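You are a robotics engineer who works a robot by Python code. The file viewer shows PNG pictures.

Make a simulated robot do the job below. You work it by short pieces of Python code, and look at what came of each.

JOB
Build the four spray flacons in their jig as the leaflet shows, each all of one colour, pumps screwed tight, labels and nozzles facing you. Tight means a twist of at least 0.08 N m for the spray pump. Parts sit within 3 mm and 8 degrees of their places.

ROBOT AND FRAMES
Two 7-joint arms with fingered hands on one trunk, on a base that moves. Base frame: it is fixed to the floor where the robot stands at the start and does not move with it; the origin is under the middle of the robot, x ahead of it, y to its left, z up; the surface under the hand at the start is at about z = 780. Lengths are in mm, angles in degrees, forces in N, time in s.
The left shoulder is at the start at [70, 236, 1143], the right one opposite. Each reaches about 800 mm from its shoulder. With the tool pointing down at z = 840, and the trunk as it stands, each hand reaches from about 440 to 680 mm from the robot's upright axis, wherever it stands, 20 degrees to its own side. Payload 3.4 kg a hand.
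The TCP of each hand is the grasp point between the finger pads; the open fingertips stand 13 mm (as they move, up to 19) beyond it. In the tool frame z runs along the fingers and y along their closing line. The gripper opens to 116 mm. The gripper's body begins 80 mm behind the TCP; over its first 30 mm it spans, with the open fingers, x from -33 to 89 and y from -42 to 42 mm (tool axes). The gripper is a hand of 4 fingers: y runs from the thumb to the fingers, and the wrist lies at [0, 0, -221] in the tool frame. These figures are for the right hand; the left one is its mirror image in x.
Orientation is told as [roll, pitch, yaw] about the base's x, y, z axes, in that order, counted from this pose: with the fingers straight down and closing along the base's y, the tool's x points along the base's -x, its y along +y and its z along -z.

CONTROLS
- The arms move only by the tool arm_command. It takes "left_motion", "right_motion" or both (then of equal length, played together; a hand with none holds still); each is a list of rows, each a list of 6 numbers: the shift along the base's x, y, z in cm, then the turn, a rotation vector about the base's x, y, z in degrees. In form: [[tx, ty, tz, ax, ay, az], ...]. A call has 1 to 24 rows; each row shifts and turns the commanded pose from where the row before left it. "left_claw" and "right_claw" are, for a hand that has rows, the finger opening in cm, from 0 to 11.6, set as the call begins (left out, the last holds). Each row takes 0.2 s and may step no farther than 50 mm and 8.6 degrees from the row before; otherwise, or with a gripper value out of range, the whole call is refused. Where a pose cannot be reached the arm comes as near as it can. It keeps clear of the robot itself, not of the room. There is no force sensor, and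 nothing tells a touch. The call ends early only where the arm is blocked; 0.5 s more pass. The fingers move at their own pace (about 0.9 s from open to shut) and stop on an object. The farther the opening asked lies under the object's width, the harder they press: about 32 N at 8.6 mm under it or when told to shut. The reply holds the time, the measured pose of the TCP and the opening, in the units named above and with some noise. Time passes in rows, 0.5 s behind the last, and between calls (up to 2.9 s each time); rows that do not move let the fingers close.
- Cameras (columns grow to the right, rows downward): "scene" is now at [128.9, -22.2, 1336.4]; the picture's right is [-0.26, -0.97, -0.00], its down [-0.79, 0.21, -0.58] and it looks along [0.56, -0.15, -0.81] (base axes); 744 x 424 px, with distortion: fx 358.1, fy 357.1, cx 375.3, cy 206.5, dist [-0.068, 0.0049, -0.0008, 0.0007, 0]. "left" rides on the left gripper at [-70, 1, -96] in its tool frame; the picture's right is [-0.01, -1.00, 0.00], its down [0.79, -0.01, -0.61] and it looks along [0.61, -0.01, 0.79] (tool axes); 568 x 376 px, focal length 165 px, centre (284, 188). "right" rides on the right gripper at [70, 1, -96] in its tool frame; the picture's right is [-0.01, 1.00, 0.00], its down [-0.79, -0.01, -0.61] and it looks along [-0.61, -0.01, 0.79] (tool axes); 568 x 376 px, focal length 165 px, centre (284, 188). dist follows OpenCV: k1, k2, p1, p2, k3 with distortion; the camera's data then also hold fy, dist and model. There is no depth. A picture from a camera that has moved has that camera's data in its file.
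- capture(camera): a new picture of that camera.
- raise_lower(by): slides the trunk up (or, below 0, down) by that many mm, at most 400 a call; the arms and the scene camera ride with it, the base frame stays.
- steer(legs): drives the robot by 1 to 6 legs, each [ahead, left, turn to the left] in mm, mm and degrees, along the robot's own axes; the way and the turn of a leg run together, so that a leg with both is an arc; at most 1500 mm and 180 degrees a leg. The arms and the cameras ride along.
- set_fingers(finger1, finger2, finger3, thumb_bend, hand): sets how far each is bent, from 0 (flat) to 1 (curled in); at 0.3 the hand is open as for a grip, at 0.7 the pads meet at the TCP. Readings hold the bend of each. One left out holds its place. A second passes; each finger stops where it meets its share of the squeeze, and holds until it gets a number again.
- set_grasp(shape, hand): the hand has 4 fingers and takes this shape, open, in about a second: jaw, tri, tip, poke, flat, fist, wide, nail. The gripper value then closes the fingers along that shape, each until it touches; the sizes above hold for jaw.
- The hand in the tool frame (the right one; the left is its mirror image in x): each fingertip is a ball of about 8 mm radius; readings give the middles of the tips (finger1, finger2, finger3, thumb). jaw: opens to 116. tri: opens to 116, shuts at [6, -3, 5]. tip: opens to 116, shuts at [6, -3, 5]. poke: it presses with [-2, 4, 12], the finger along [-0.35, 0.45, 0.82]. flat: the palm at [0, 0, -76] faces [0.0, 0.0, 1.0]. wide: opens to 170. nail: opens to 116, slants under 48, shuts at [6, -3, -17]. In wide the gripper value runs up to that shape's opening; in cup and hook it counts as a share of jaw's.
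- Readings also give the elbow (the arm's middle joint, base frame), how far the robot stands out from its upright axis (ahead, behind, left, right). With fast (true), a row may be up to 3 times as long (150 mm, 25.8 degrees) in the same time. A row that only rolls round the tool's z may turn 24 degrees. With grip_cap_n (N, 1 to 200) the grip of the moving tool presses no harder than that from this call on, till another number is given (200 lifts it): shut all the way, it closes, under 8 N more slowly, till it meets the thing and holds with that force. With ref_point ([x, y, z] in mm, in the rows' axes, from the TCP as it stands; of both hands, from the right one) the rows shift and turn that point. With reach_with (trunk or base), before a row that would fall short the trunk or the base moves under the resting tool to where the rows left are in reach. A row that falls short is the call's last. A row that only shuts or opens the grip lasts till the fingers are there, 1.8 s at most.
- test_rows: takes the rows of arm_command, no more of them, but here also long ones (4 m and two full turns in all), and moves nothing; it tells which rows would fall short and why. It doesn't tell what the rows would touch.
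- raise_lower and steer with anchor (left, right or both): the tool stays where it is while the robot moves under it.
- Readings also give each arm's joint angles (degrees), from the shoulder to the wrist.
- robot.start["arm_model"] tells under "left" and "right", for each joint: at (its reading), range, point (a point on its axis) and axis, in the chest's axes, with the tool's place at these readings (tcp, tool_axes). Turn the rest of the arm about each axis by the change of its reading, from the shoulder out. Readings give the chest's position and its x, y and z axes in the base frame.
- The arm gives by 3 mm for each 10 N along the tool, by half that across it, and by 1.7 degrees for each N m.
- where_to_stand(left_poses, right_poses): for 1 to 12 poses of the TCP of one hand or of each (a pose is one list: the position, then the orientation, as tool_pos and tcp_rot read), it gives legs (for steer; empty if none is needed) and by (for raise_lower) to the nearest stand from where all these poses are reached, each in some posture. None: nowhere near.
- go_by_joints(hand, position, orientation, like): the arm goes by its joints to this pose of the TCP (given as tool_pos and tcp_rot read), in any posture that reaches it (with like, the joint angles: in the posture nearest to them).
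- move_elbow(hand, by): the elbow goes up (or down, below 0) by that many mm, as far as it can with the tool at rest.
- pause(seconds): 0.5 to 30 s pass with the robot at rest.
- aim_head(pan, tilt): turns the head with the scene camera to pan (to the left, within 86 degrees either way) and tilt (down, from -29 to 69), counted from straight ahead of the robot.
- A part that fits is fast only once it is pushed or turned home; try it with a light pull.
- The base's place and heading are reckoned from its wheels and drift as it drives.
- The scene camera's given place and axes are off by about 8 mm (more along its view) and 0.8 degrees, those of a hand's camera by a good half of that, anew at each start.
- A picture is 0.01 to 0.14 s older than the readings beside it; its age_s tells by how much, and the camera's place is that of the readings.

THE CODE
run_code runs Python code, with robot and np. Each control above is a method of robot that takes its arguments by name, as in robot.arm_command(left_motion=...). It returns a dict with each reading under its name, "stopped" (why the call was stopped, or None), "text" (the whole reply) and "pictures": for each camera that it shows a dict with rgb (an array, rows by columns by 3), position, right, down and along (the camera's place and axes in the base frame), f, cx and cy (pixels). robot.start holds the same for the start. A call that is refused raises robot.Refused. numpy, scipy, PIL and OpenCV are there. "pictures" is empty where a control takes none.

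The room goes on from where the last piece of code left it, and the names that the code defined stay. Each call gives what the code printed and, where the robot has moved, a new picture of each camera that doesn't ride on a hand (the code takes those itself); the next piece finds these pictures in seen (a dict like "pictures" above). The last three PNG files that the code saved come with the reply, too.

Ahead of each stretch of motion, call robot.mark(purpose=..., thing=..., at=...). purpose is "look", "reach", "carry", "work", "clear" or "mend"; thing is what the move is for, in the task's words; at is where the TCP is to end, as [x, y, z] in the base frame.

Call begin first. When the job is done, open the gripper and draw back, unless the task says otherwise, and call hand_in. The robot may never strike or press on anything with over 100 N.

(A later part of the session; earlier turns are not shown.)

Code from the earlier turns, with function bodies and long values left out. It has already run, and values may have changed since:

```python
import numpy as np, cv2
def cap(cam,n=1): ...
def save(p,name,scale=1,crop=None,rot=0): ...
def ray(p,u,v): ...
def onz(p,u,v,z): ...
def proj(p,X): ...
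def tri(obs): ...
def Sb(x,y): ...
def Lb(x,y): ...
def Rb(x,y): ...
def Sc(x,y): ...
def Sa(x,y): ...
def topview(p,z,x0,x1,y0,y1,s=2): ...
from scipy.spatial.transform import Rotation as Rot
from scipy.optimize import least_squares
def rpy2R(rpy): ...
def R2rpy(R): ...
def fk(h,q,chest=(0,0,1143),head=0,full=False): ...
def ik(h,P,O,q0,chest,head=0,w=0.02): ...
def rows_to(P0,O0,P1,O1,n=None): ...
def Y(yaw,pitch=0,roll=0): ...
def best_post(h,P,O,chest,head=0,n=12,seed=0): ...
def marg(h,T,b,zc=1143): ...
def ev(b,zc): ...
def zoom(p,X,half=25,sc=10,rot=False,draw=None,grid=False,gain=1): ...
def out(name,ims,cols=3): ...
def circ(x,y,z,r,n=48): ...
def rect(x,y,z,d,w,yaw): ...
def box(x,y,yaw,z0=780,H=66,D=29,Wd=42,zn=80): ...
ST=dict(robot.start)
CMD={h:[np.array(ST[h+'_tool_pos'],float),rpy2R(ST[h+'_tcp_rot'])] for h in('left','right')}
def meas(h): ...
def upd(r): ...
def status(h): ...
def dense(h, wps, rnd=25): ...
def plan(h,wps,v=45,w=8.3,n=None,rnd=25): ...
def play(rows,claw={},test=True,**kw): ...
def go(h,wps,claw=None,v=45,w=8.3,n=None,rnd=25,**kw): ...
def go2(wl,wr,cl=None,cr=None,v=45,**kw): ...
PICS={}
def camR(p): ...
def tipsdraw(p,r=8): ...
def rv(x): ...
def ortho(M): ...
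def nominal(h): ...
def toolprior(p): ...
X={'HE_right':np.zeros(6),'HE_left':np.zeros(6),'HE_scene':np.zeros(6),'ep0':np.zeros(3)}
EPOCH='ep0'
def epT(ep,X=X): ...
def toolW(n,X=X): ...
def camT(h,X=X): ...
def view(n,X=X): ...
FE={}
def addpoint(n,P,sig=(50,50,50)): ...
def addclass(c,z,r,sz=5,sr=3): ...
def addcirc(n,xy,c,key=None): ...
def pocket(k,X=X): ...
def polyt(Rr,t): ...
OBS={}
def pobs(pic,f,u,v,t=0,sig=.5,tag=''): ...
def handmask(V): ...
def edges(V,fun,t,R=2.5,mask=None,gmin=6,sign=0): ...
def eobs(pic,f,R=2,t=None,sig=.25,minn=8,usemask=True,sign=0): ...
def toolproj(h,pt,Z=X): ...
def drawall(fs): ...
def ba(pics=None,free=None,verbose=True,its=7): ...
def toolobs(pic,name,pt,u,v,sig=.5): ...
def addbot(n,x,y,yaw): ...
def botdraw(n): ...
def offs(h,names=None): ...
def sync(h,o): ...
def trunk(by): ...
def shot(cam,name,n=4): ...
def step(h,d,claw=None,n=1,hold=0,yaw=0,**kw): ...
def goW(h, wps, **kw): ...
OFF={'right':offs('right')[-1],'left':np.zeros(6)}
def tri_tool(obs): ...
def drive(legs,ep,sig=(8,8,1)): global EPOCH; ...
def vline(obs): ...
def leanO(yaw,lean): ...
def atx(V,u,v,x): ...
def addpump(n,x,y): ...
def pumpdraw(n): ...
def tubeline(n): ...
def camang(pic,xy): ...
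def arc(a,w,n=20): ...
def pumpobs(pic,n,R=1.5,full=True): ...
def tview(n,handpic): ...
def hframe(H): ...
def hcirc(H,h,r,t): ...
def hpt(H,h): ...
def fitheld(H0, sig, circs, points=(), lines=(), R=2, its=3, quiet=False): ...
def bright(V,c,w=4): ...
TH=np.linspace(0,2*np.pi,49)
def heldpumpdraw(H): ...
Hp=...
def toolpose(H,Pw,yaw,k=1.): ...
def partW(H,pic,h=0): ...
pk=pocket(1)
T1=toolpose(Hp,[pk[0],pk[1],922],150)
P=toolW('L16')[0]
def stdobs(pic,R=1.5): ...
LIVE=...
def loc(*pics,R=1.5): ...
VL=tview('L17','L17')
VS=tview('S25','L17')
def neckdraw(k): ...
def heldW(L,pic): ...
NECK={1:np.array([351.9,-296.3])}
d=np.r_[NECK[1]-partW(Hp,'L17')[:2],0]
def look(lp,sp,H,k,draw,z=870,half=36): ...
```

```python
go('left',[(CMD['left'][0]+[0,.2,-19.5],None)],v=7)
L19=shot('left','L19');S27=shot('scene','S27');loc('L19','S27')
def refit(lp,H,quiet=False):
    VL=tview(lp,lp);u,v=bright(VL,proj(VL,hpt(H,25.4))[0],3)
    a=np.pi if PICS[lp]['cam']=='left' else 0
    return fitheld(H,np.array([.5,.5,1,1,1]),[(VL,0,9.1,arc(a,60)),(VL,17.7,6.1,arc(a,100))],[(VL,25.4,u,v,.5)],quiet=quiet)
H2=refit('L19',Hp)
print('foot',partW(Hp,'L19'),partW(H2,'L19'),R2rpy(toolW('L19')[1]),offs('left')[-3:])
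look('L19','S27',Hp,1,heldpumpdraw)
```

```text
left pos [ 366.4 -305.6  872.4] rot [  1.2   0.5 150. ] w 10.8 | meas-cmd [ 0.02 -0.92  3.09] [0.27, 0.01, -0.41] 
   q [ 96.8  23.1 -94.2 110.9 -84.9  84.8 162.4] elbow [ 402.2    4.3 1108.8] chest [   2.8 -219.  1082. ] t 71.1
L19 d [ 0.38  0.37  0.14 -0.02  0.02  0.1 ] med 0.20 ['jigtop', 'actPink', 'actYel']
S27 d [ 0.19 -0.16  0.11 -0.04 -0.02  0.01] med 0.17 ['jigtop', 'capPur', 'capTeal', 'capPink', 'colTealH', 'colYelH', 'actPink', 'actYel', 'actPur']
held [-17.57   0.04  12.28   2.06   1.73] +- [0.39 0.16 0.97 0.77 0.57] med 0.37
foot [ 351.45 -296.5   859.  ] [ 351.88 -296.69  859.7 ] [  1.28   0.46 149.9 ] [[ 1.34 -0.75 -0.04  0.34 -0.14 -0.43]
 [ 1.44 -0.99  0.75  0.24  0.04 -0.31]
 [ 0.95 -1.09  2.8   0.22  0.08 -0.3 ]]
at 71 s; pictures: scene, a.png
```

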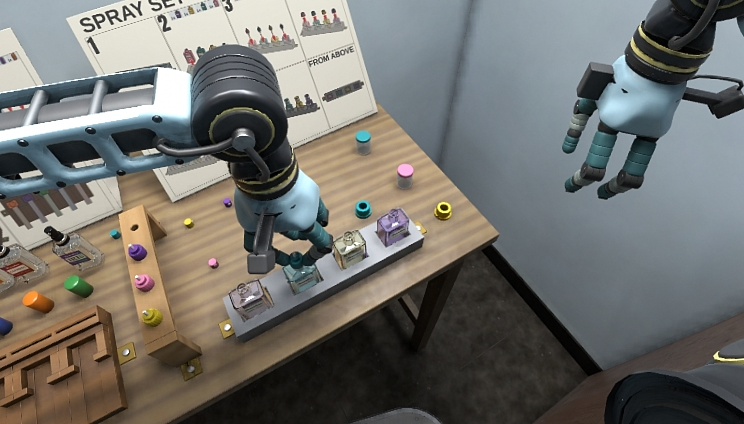

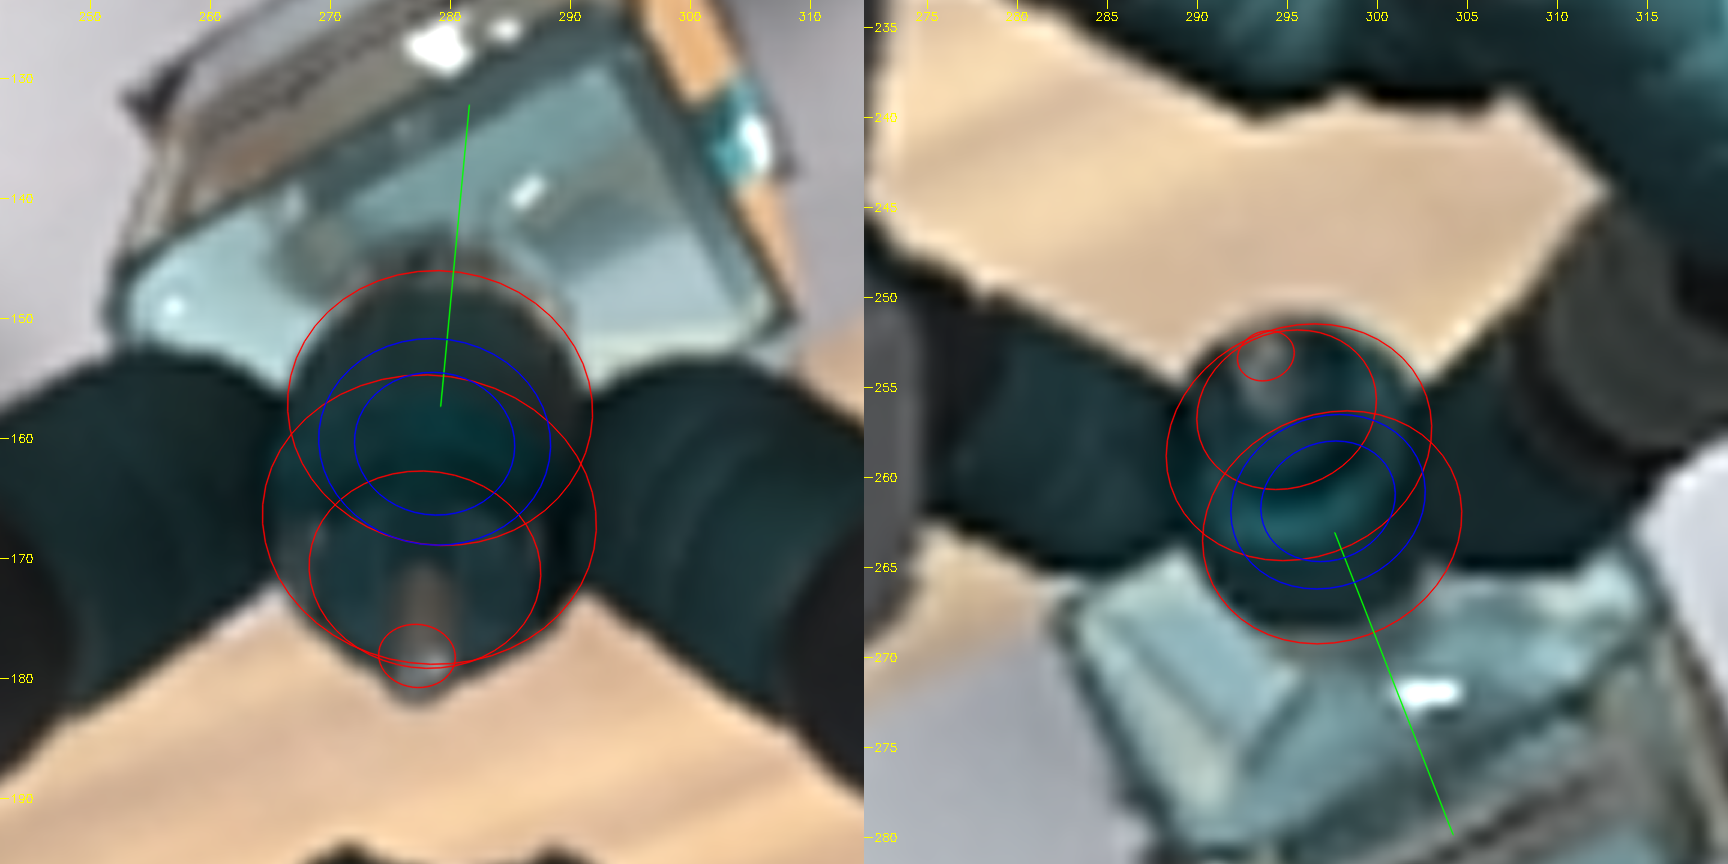

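```python
def screwrows(h,ang,dz,H,w=8.4,dxy=(0,0)):
    P,O=CMD[h];c=P+O@np.array(H[:3]);n=int(np.ceil(abs(ang)/w));rows=[];prev=P
    for i in range(1,n+1):
        Q=c+rv([0,0,ang*i/n])@(P-c)+np.array([dxy[0],dxy[1],dz])*i/n;rows.append([float(x) for x in np.r_[(Q-prev)/10,0,0,ang/n]]);prev=Q
    return rows
def screw(h,ang,dz,H,w=8.4,claw=None,dxy=(0,0),**kw):
    if w>8.6: kw['fast']=True
    r=play({h:screwrows(h,ang,dz,H,w,dxy)},{h:claw},**kw);status(h);print('   tips',np.array(ST[h+'_fingertips']).round(1).tolist());return r
robot.mark(purpose='work',thing='teal spray pump',at=[340,-310,870])
screw('left',-120,-.3,[-17.8,0,12.5])
L20=shot('left','L20');S28=shot('scene','S28');loc('L20','S28')
H3=refit('L20',H2)
print('foot',partW(H3,'L20'),R2rpy(toolW('L20')[1]),offs('left')[-2:])
look('L20','S28',H3,1,heldpumpdraw)
```

```text
left pos [ 337.2 -305.5  871.1] rot [ 1.4  0.2 30.1] w 10.8 | meas-cmd [ 1.4  -0.06  2.09] [0.19, -0.4, -0.32] 
   q [ 94.   20.  -91.7 113.  -85.5  88.9  47.9] elbow [ 403.    -9.7 1101.7] chest [   4.3 -218.5 1084. ] t 74.6
   tips [[-19.6, 14.8, 3.7], [19.2, 4.2, 4.4], [19.2, -5.8, 3.8], [-19.4, -14.0, 2.3]]
L20 d [ 0.15 -0.58  0.41 -0.   -0.01  0.05] med 0.12 ['jigtop', 'capPink', 'colTealH', 'colYelH']
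S28 d [ 0.04 -0.21  0.15 -0.03 -0.02  0.02] med 0.18 ['jigtop', 'capPur', 'capTeal', 'capPink', 'colPurH', 'colTealH', 'colYelH', 'actPink', 'actYel', 'actPur']
held [-17.69   0.28  12.78   1.71   0.76] +- [0.32 0.18 0.76 0.61 0.63] med 0.35
foot [ 351.49 -296.56  858.69] [ 1.42  0.23 29.94] [[ 0.95 -1.09  2.8   0.22  0.08 -0.3 ]
 [ 0.89 -1.14  2.52  0.19 -0.36 -0.26]]
at 75 s; pictures: scene, a.png
```

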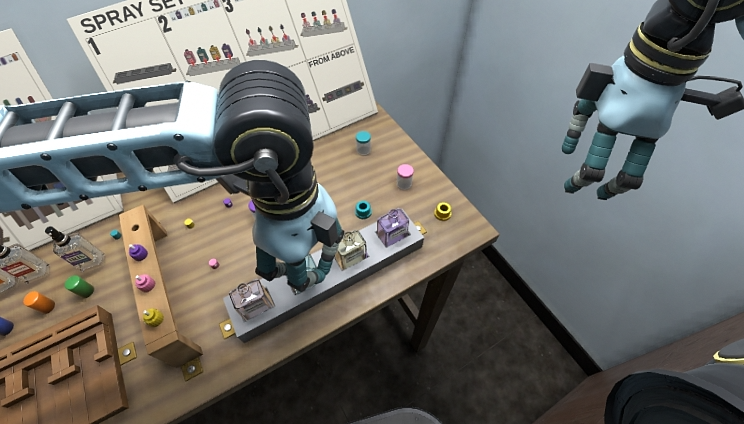

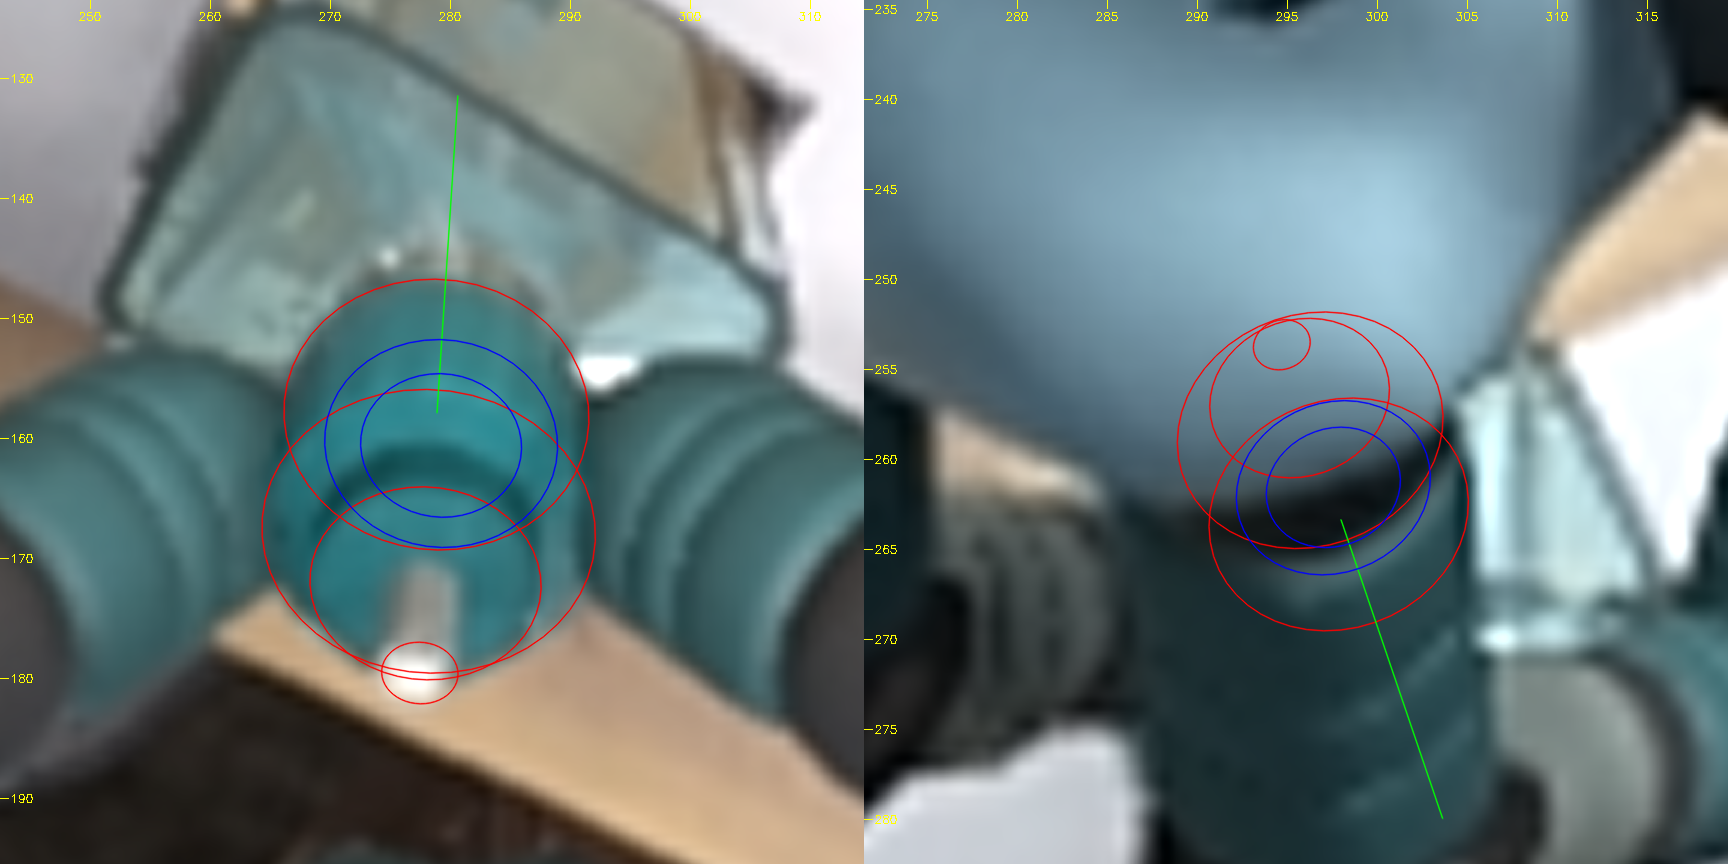

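```python
robot.mark(purpose='work',thing='teal spray pump',at=[370,-297,870])
screw('left',-203,-1.0,[-17.8,0,12.5],w=12)
L21=shot('left','L21');S29=shot('scene','S29');loc('L21','S29')
H4=refit('L21',H3)
print('foot',partW(H4,'L21'),partW(H3,'L21'),R2rpy(toolW('L21')[1]),offs('left')[-2:])
look('L21','S29',H4,1,heldpumpdraw)
```

```text
left pos [ 370.3 -294.4  869.7] rot [   1.5    0.4 -172.8] w 10.7 | meas-cmd [ 1.96 -0.76  1.69] [-0.1, 0.23, -0.22] 
   q [  91.4   25.6  -89.5  113.1  -89.3   89.1 -160.3] elbow [ 404.7   15.2 1087.8] chest [   3.1 -218.8 1081.5] t 78.5
   tips [[-19.6, 14.8, 3.7], [19.2, 4.2, 4.4], [19.2, -5.8, 3.8], [-19.4, -14.0, 2.3]]
L21 d [ 0.21  0.3  -0.42 -0.1   0.03  0.33] med 0.24 ['jigtop', 'capPur', 'capPink', 'colTealH', 'colYelH', 'colPinkH']
S29 d [ 0.1  -0.18  0.17 -0.03 -0.02  0.02] med 0.12 ['jigtop', 'capPur', 'capTeal', 'capPink', 'colPurH', 'colTealH', 'colYelH', 'actPink', 'actYel', 'actPur']
held [-17.91   0.24  13.23   3.43   1.62] +- [0.34 0.19 0.84 0.8  0.68] med 0.56
foot [ 352.49 -296.81  856.09] [ 352.7  -296.81  856.54] [   1.56    0.29 -172.7 ] [[ 0.89 -1.14  2.52  0.19 -0.36 -0.26]
 [ 1.91 -0.88  1.39 -0.17  0.33  0.1 ]]
at 78 s; pictures: scene, a.png
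```

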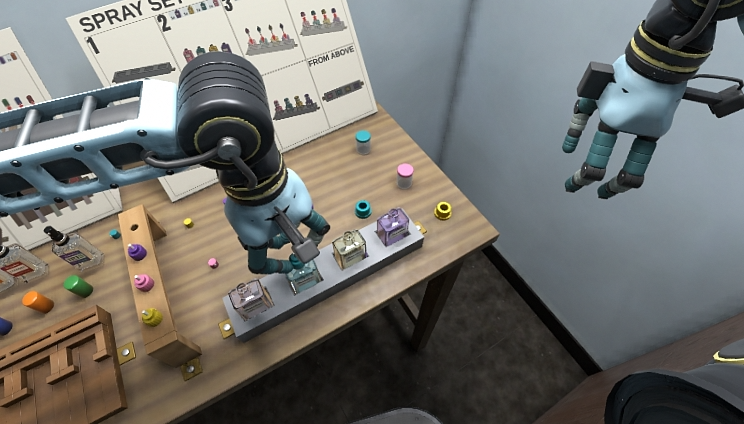

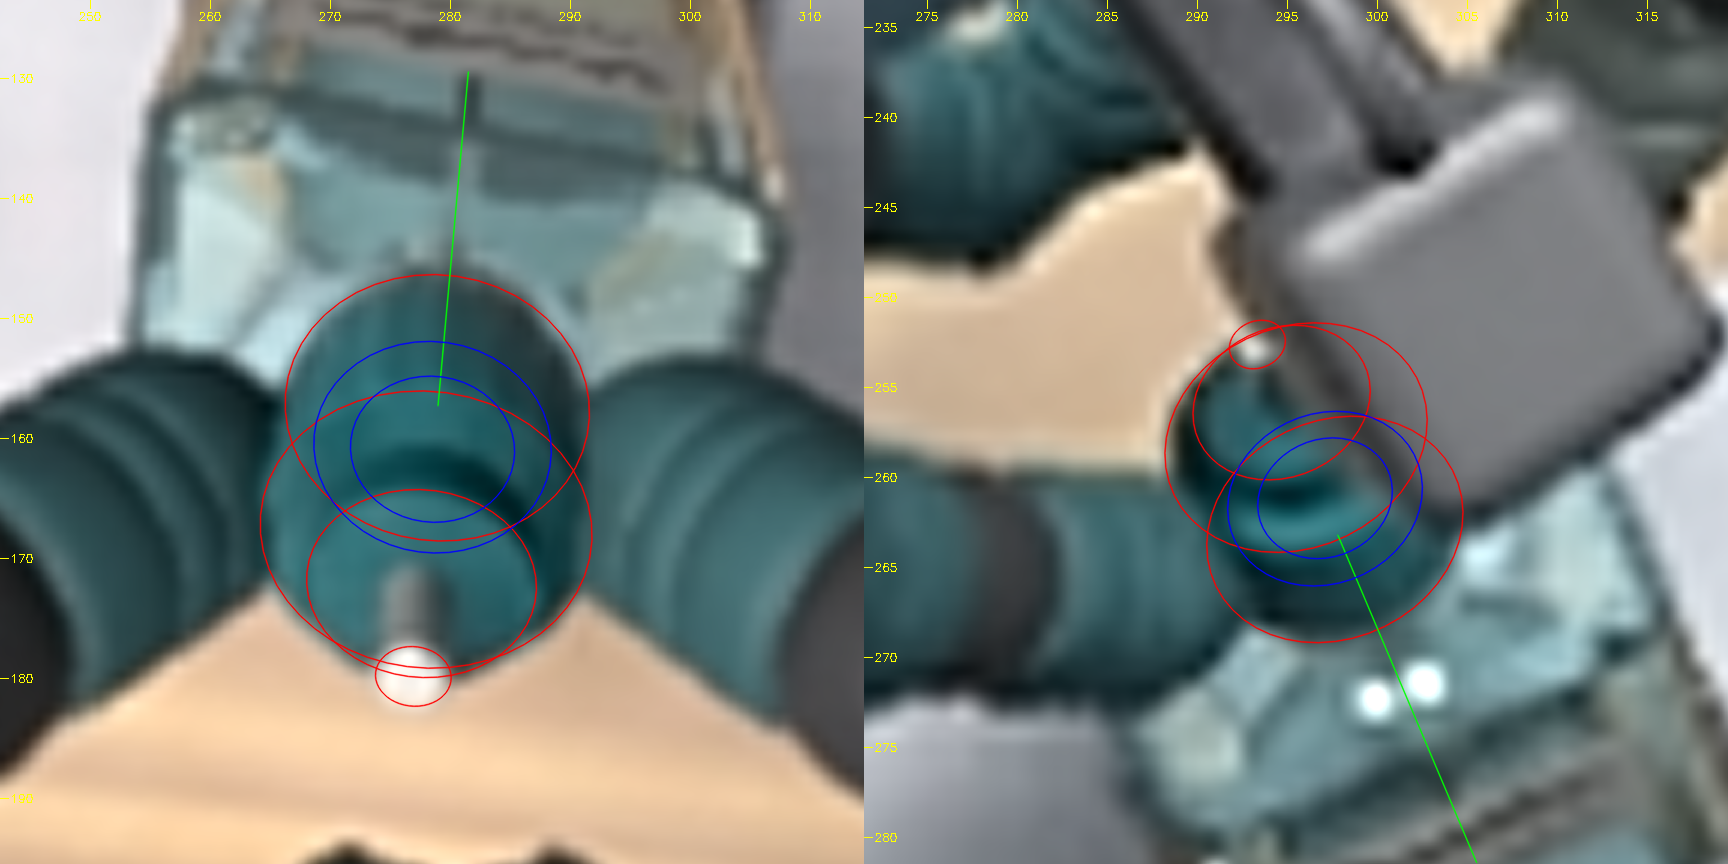

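```python
for k in list(OBS):
    if k[0]=='L21' and k[1] in('colPinkH','capPur','capPink'): del OBS[k]
def stdobs(pic,R=1.5):
    V=view(pic);m=handmask(V);got=[]
    for f in LIVE:
        c=FE[f+'.c'][1](X,[0]) if f+'.c' in FE else None
        if c is not None:
            uv=proj(V,c)[0];dv=c[0]-V['position'];d=dv@V['along']
            if d<10 or not(8<uv[0]<m.shape[1]-8 and 8<uv[1]<m.shape[0]-8) or m[int(uv[1]),int(uv[0])]: continue
            if f.startswith(('act','col')) and 6*V['f']/d<3.2: continue
            if -dv[2]/np.linalg.norm(dv)<.55: continue
        if eobs(pic,f,R,minn=12)>=12: got.append(f)
    return got
def rewind(h,ang,H,dz=1.5,claw=31,dxy=(0,0)):
    rows=[[0,0,dz/10,0,0,0.]]+screwrows(h,ang,0,H,23,dxy)
    r=play({h:rows},{h:claw},fast=True);status(h);return r
robot.mark(purpose='work',thing='teal spray pump',at=[367,-305,869])
rewind('left',325,[-18.3,0,12.5],dz=1.2)
L22=shot('left','L22');S30=shot('scene','S30');loc('L22','S30')
P,O=toolW('L22');Hn=np.r_[O.T@(np.r_[NECK[1],857]-P),0,0];up=O.T@[0,0,1];Hn[3:]=np.degrees(up[:2]);print(Hn)
def refit2(lp,sp,H,sig=(1,1,2,.7,.7)):
    VL=tview(lp,lp);VS=tview(sp,lp);u,v=bright(VL,proj(VL,hpt(H,25.4))[0],4)
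    a=np.pi if PICS[lp]['cam']=='left' else 0
    return fitheld(H,np.array(sig),[(VL,0,9.1,arc(a,85)),(VL,17.7,6.1,arc(a,100))],[(VL,25.4,u,v,.5)])
H5=refit2('L22','S30',Hn);print('foot',partW(H5,'L22'))
look('L22','S30',H5,1,heldpumpdraw)
```

```text
left pos [ 367.5 -305.   870.5] rot [  1.    0.  152.4] w 31.1 | meas-cmd [ 0.89 -0.57  1.29] [0.68, 0.37, -0.01] 
   q [ 96.3  22.7 -94.3 110.5 -85.2  85.1 164.6] elbow [ 404.9    5.7 1109.6] chest [   4.  -217.9 1082.6] t 82.1
L22 d [ 0.25 -0.37 -0.05 -0.    0.   -0.12] med 0.20 ['jigtop', 'colPurH', 'actPink', 'actYel']
S30 d [ 0.07 -0.11  0.31 -0.02 -0.02  0.02] med 0.11 ['jigtop', 'capPur', 'capTeal', 'capPink', 'colTealH', 'colYelH', 'actPink', 'actYel', 'actPur']
[-17.99  -0.98  13.25   0.07   1.1 ]
held [-17.89  -0.43  12.19   2.16   1.26] +- [0.51 0.13 1.34 0.98 0.46] med 0.36
foot [ 351.74 -296.81  858.07]
at 82 s; pictures: scene, a.png
```

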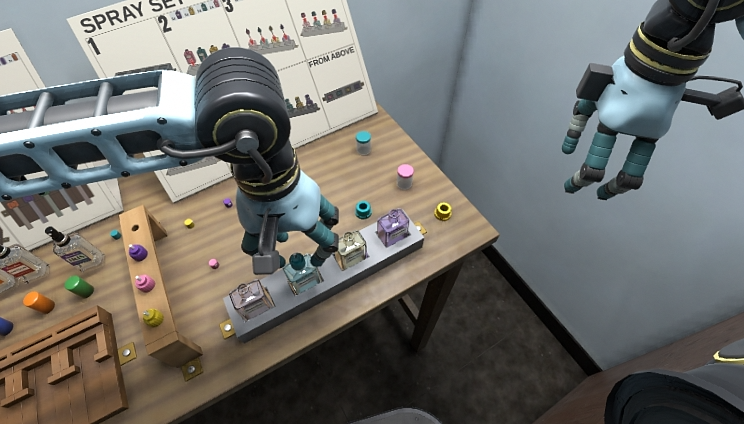

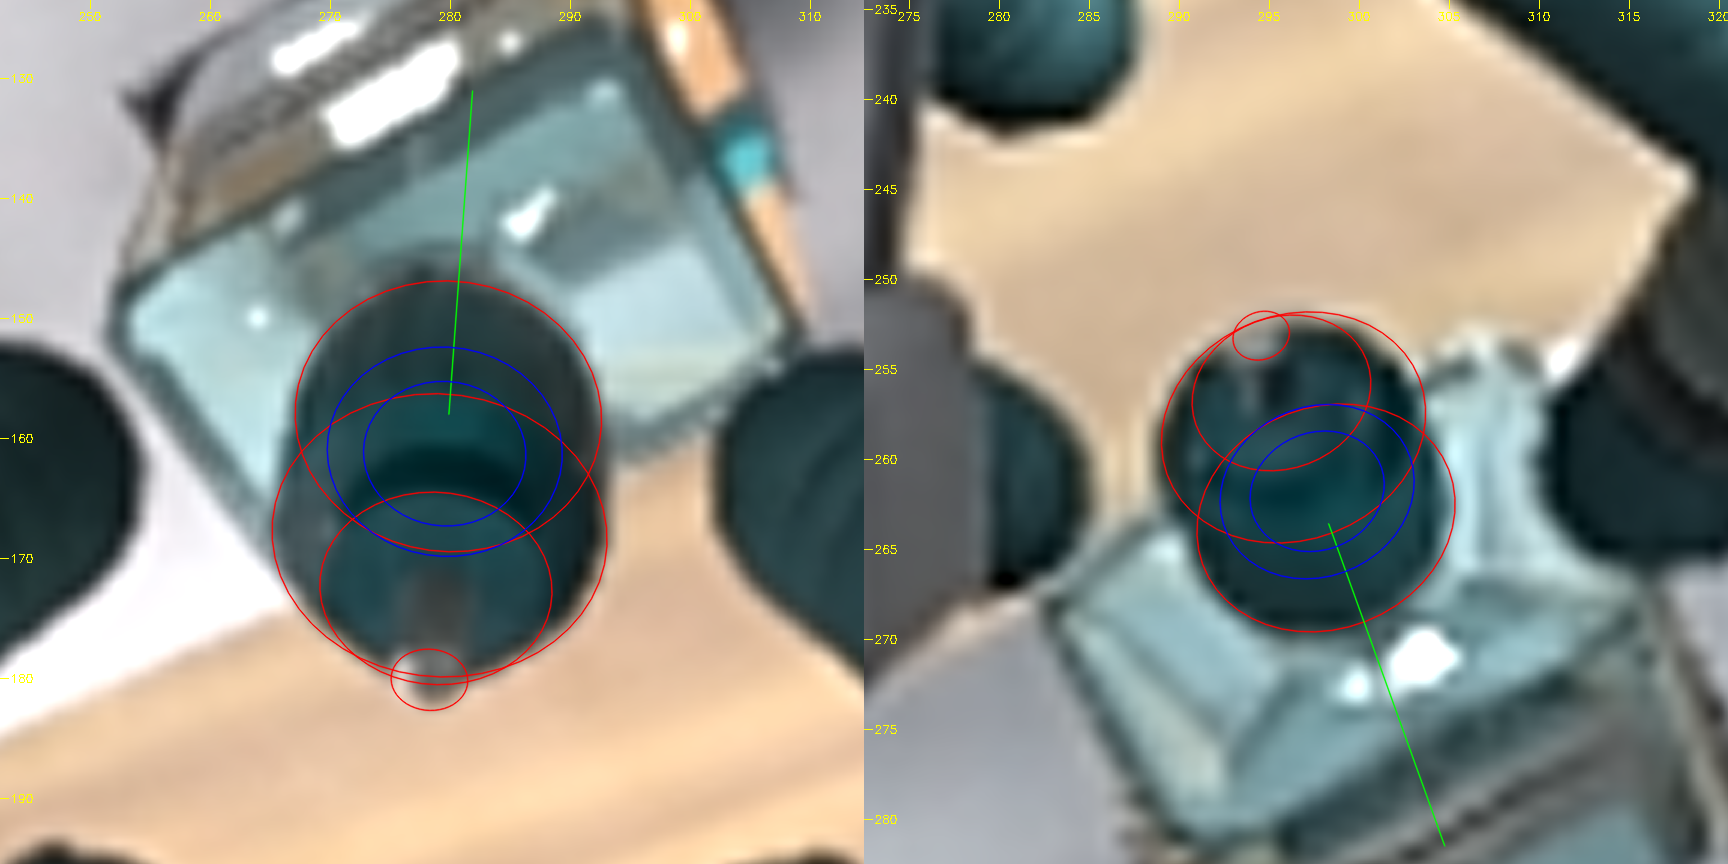

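```python
def deltarow(h,pic,Pw,Ow):
    P,O=toolW(pic);t,R=epT(EPOCH)
    return [float(x) for x in np.r_[R.T@(np.array(Pw)-P)/10,R.T@Rot.from_matrix(Ow@O.T).as_rotvec(degrees=True)]]
def pumpz(lp,sp,k,z0,xy=None,sxy=.3):
    xy=NECK[k] if xy is None else xy
    x=np.r_[xy,z0];Vs=[view(lp)]+([view(sp)] if sp else [])
    for it in range(3):
        E=[]
        for i,V in enumerate(Vs):
            a=np.arctan2(*(V['position'][:2]-x[:2])[::-1])
            for h,r,t in ([(0,9.1,arc(a,60)),(17.7,6.1,arc(a,90))] if i==0 else [(0,9.1,arc(a,70))]):
                fn=lambda x,t,h=h,r=r:np.stack([x[0]+r*np.cos(t),x[1]+r*np.sin(t),np.full(len(t),x[2]+h)],1)
                E.append((V,fn)+edges(V,lambda t:fn(x,t),t,1.8 if it==0 else 1.2))
        s=least_squares(lambda y:np.concatenate([((proj(V,fn(y,tt))-uv)*n).sum(1)/.5 for V,fn,tt,uv,n in E if len(tt)]+[(y[:2]-xy)/sxy]),x,loss='soft_l1');x=s.x
    return x
for lp,sp in(('L19','S27'),('L20',None),('L21',None),('L22','S30')): print(lp,pumpz(lp,None,1,858,[351.7,-296.7],.1),toolW(lp)[0][2])
NECK[1]=np.array([351.7,-296.7])
HP0=np.array([-19,0,13.,0,0])
def stroke(h,pic,k,zf,ang,pitch=2.,cap=22,w=14,pre=.5):
    yaw=R2rpy(toolW(pic)[1])[2];H=HP0*[1 if h=='left' else -1,1,1,1,1]
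    Pw,Ow=toolpose(H,[*NECK[k],zf],yaw)
    play({h:[deltarow(h,pic,Pw,Ow),[0]*6,[0]*6,[0]*6]},{h:0},grip_cap_n=cap)
    screw(h,-ang,-pitch*ang/360-pre,H,w=w)
robot.mark(purpose='work',thing='teal spray pump',at=[370,-297,868])
stroke('left','L22',1,858,325)
L23=shot('left','L23');S31=shot('scene','S31');loc('L23','S31')
print(pumpz('L23',None,1,856,NECK[1],.1),toolW('L23')[0],offs('left')[-2:])
out('a.png',[zoom(view(n),(279,160),40,11,gain=1.2) for n in('L21','L23')])
```

```text
L19 [ 351.72 -296.64  860.6 ] 872.1158891845236
L20 [ 351.71 -296.7   859.64] 871.5351896324745
L21 [ 351.67 -296.88  859.43] 869.3987255403928
L22 [ 351.67 -296.7   859.31] 870.291601691859
left pos [ 370.7 -294.2  869. ] rot [   0.     0.3 -172.7] w 10.9 | meas-cmd [ 1.09 -0.72  1.39] [0.3, 0.31, -0.1] 
   q [  91.2   24.4  -90.1  111.9  -89.2   90.  -160.3] elbow [ 404.1   10.9 1090.6] chest [   4.8 -218.8 1085.1] t 89.0
   tips [[-18.6, 14.1, 3.3], [19.7, 3.4, 2.7], [18.7, -6.5, 2.3], [-18.5, -12.8, 3.0]]
L23 d [-0.23  0.51 -0.51  0.04  0.02  0.04] med 0.17 ['jigtop', 'capPur', 'colTealH']
S31 d [ 0.15 -0.08  0.13 -0.03 -0.01  0.02] med 0.11 ['jigtop', 'capPur', 'capTeal', 'capPink', 'colTealH', 'colYelH', 'actPink', 'actYel', 'actPur']
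[ 351.7  -296.59  857.07] [ 370.25 -294.03  868.21] [[ 1.   -1.54  1.08  0.56  0.35 -0.22]
 [ 0.79 -1.12  0.59  0.38  0.39 -0.13]]
at 89 s; pictures: scene, a.png
```

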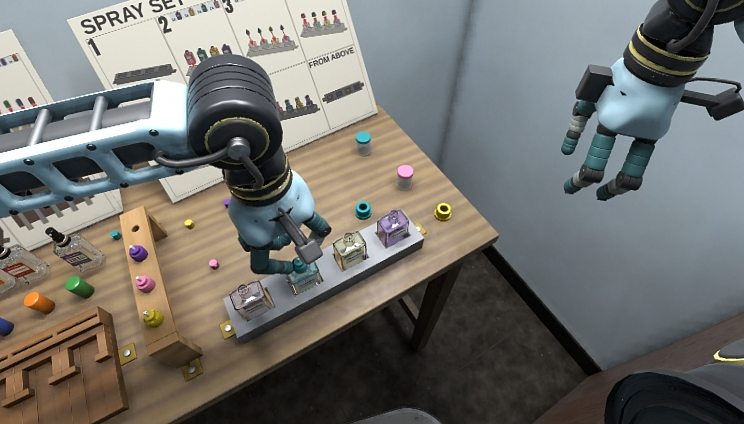

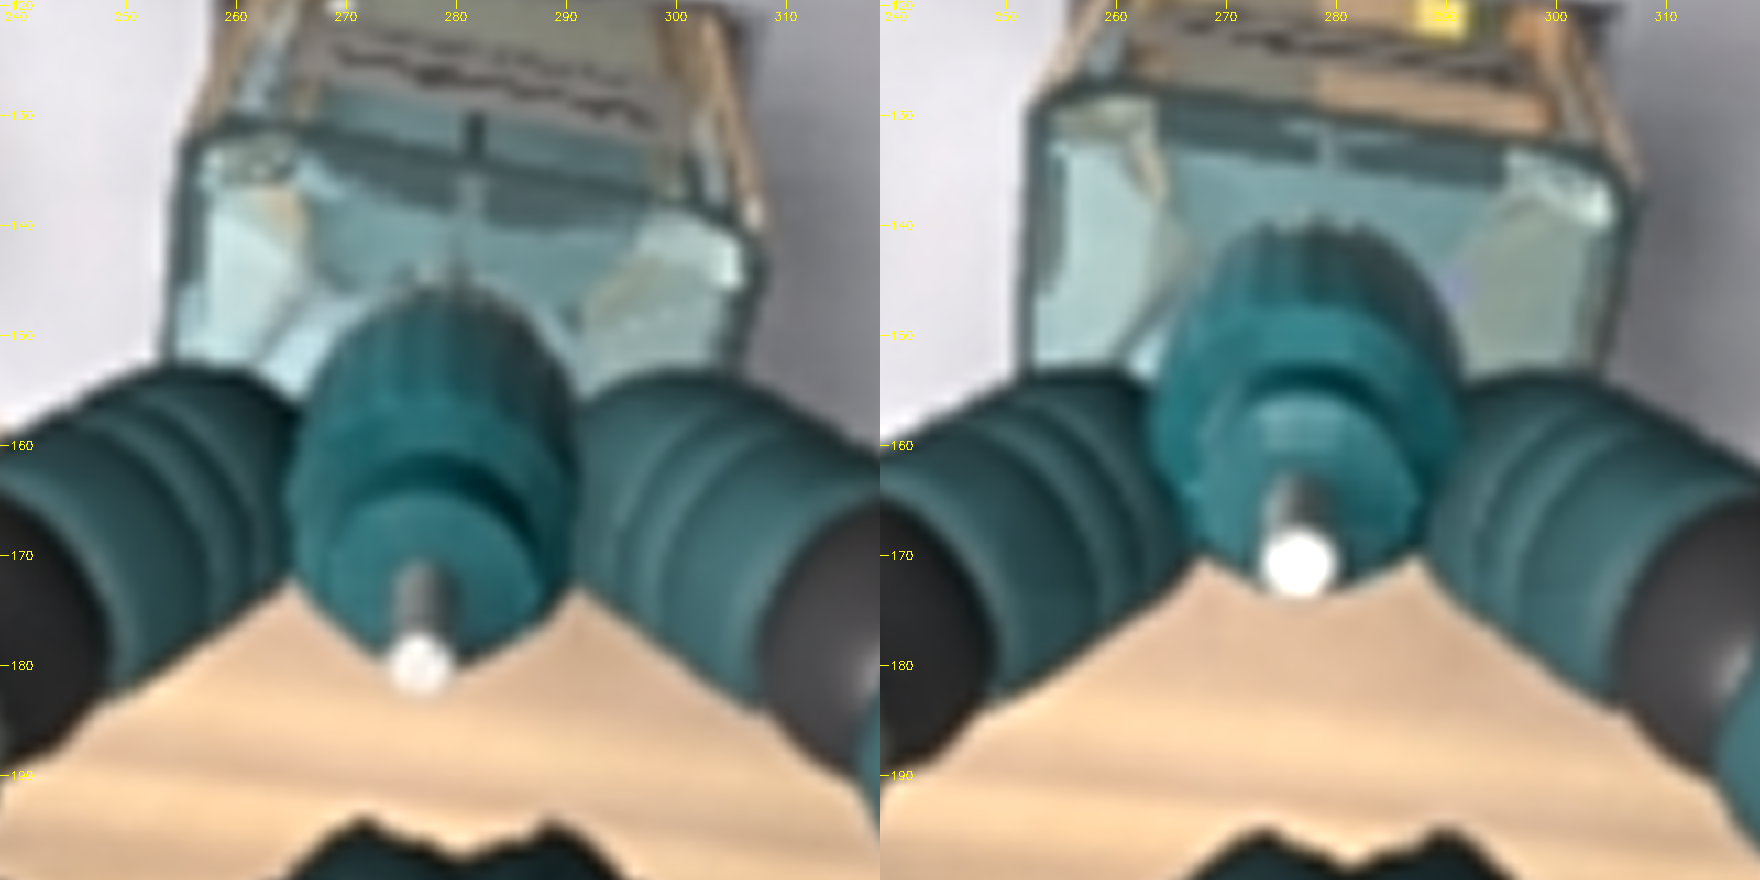

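```python
print(ST['left_joint angles'])
step('left',[0,0,0],claw=31,n=1,hold=1)
L24=shot('left','L24');S32=shot('scene','S32');loc('L24','S32')
def relpose(n1,n2):
    # small motion of the hand camera between two pictures, from the table and jig
    V1,V2=view(n1),view(n2);g=lambda V:cv2.GaussianBlur(V['rgb'].mean(2).astype(np.float32),(0,0),.8)
    a,b=g(V1),g(V2);m=((handmask(V1)|handmask(V2))==0).astype(np.uint8);m=cv2.erode(m,np.ones((15,15),np.uint8));m[110:200,235:325]=0
    a8,b8=[np.clip((x-cv2.GaussianBlur(x,(0,0),6))*3+128,0,255).astype(np.uint8) for x in(a,b)]
    p=cv2.goodFeaturesToTrack(a8,300,.02,7,mask=m);q,st,er=cv2.calcOpticalFlowPyrLK(a8,b8,p,None,winSize=(15,15),maxLevel=2,criteria=(3,50,.001))
    p=p[st[:,0]==1,0];q=q[st[:,0]==1,0]
    W=np.array([onz(V1,u,v,795) for u,v in p]);ok=(W[:,0]>280)&(W[:,0]<620)&(W[:,1]>-590)&(W[:,1]<300)&((W-V1['position'])@V1['along']>0);W=W[ok];q=q[ok]
    P,O=V1['tool']
    def f(x):
        R=rv(x[3:]);U=dict(V1);U['position']=P+x[:3]+R@(V1['position']-P)
        for k in('right','down','along'): U[k]=R@V1[k]
        return (proj(U,W)-q).ravel()/.15
    s=least_squares(f,np.zeros(6),loss='cauchy');sd=np.sqrt(np.diag(np.linalg.inv(s.jac.T@s.jac)))
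    print('rel',n1,n2,s.x.round(2),'+-',sd.round(2),len(W),'med %.2f'%(np.median(abs(s.fun))*.15));return s.x
relpose('L23','L24')
x=pumpz('L24','S32',1,856,NECK[1],1);print(x)
out('a.png',[zoom(view(n),(279,155),40,11,gain=1.2) for n in('L23','L24')])
out('b.png',[zoom(view(n),(*NECK[1],860),24,18,gain=1.2) for n in('S30','S31','S32')])
```

```text
[91.2, 24.4, -90.1, 111.9, -89.2, 90.0, -160.3]
left pos [ 370.6 -294.6  868.7] rot [   0.     0.3 -172.6] w 30.8 | meas-cmd [ 0.99 -1.12  1.09] [0.3, 0.31, -0.0] 
   q [  91.2   24.3  -90.2  111.8  -89.3   90.  -160.1] elbow [ 404.1   10.9 1090.6] chest [   4.6 -218.6 1085.1] t 90.3
   tips [[-18.5, 23.8, 4.7], [19.5, 22.5, 4.7], [18.6, -22.8, 4.1], [-19.1, -24.1, 5.2]] bend [0.59, 0.6, 0.6, 0.59]
L24 d [ 0.28 -0.29 -0.46 -0.02  0.04  0.01] med 0.20 ['jigtop', 'capPur']
S32 d [-0.09 -0.09  0.24 -0.03 -0.03  0.02] med 0.12 ['jigtop', 'capPur', 'capTeal', 'capPink', 'colTealH', 'colYelH', 'actPink', 'actYel', 'actPur']
rel L23 L24 [-0.32 -0.37 -0.33 -0.02 -0.05  0.09] +- [0.03 0.04 0.02 0.01 0.02 0.  ] 225 med 0.08
[ 351.54 -296.93  857.55]
at 90 s; pictures: scene, a.png
```

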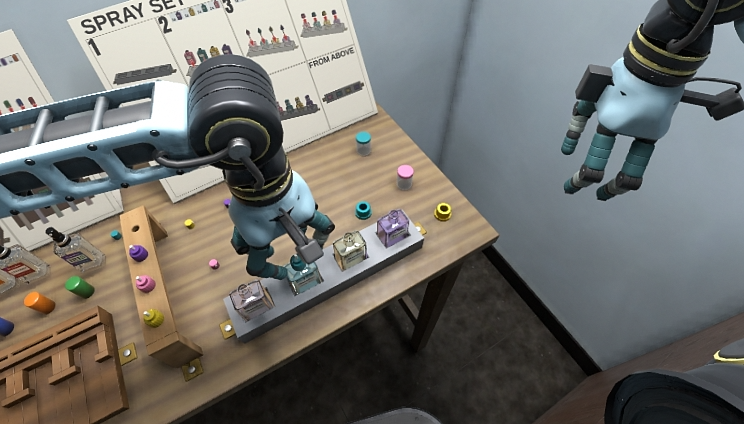

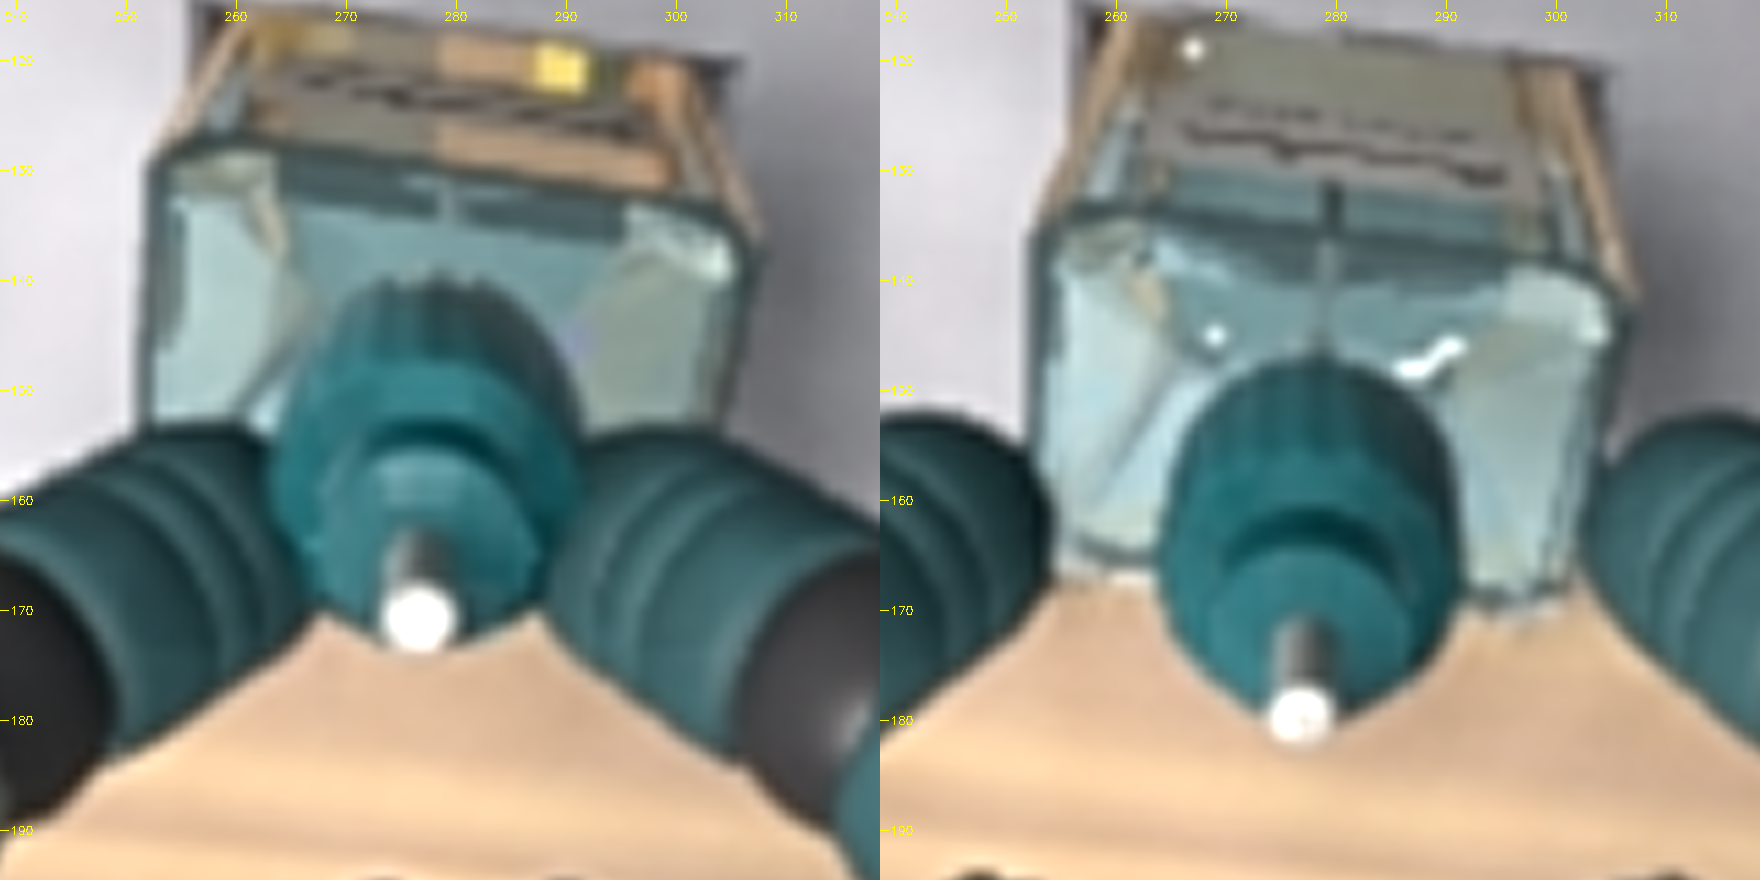

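```python
# leaflet plane
BL=np.array([611.2,-157.3,781]);BR=np.array([632.8,-580.3,781]);ex=(BR-BL)/np.linalg.norm(BR-BL);nh=np.cross(ex,[0,0,1]);nh*=np.sign(nh[0]);ey=nh*np.sin(np.radians(29.7))+np.array([0,0,1])*np.cos(np.radians(29.7))
def leaf(pic,x0,x1,y0,y1,s=5):
    V=view(pic);A,B=np.meshgrid(np.arange(x0,x1,1/s),np.arange(y1,y0,-1/s));P=BL+np.outer(A.ravel(),ex)+np.outer(B.ravel(),ey)
    uv=proj(V,P).astype(np.float32);uv[(P-V['position'])@V['along']<5]=-99
    return np.clip(cv2.remap(V['rgb'].astype(np.float32),uv[:,0].reshape(A.shape),uv[:,1].reshape(A.shape),cv2.INTER_CUBIC),0,255).astype(np.uint8)
out('a.png',[leaf(p,0,424,0,303,1.2) for p in('R1','R2','R8','R9','R13','R14','R17','R18','L13','L14','L16','S18')],4)
```

```text
at 90 s; pictures: none, as the robot has not moved
```

```python
out('a.png',[leaf(p,0,424,0,303,1.1) for p in('R1','R2','R8','R9','R13','R14','R17','R18','L13','L14','L16','S18')],4)
```

```text
at 90 s; pictures: a.png
```

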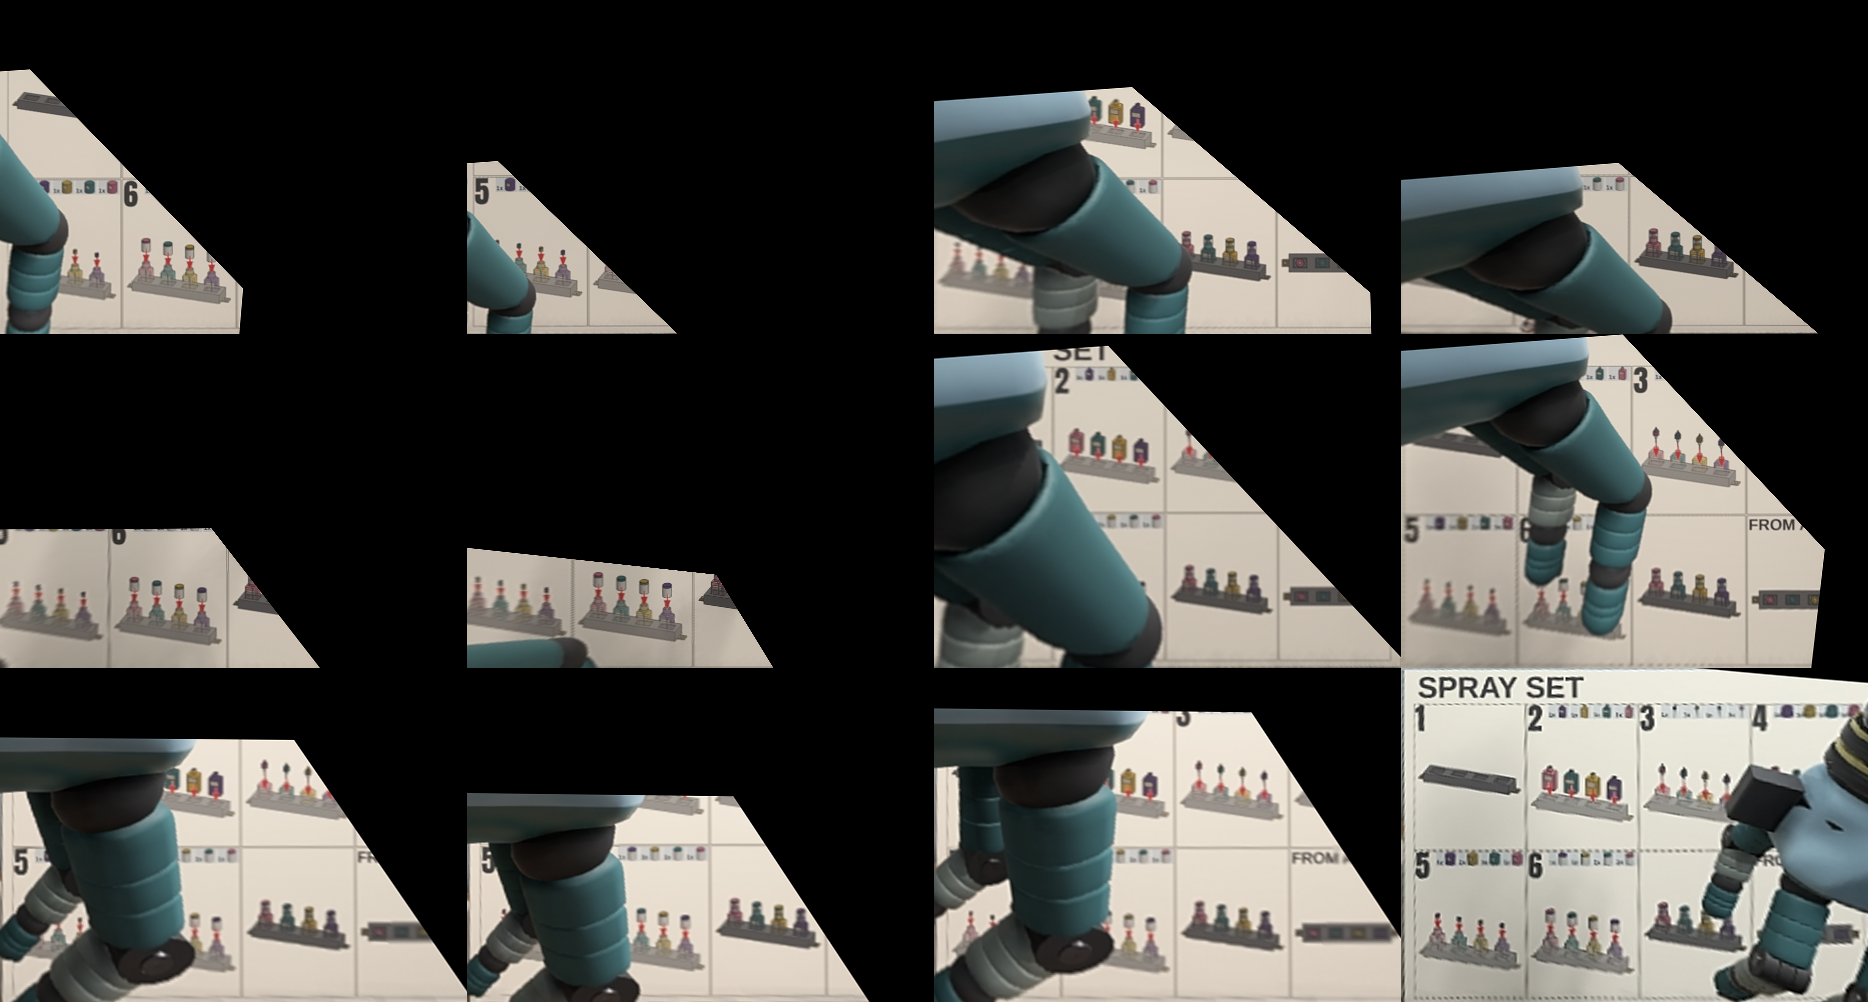

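```python
out('a.png',[leaf('R2',20,110,25,85,10),leaf('R14',110,200,25,90,10),leaf('R9',205,295,45,105,10),leaf('R18',215,305,165,225,10)],2)
```

```text
at 90 s; pictures: a.png
```

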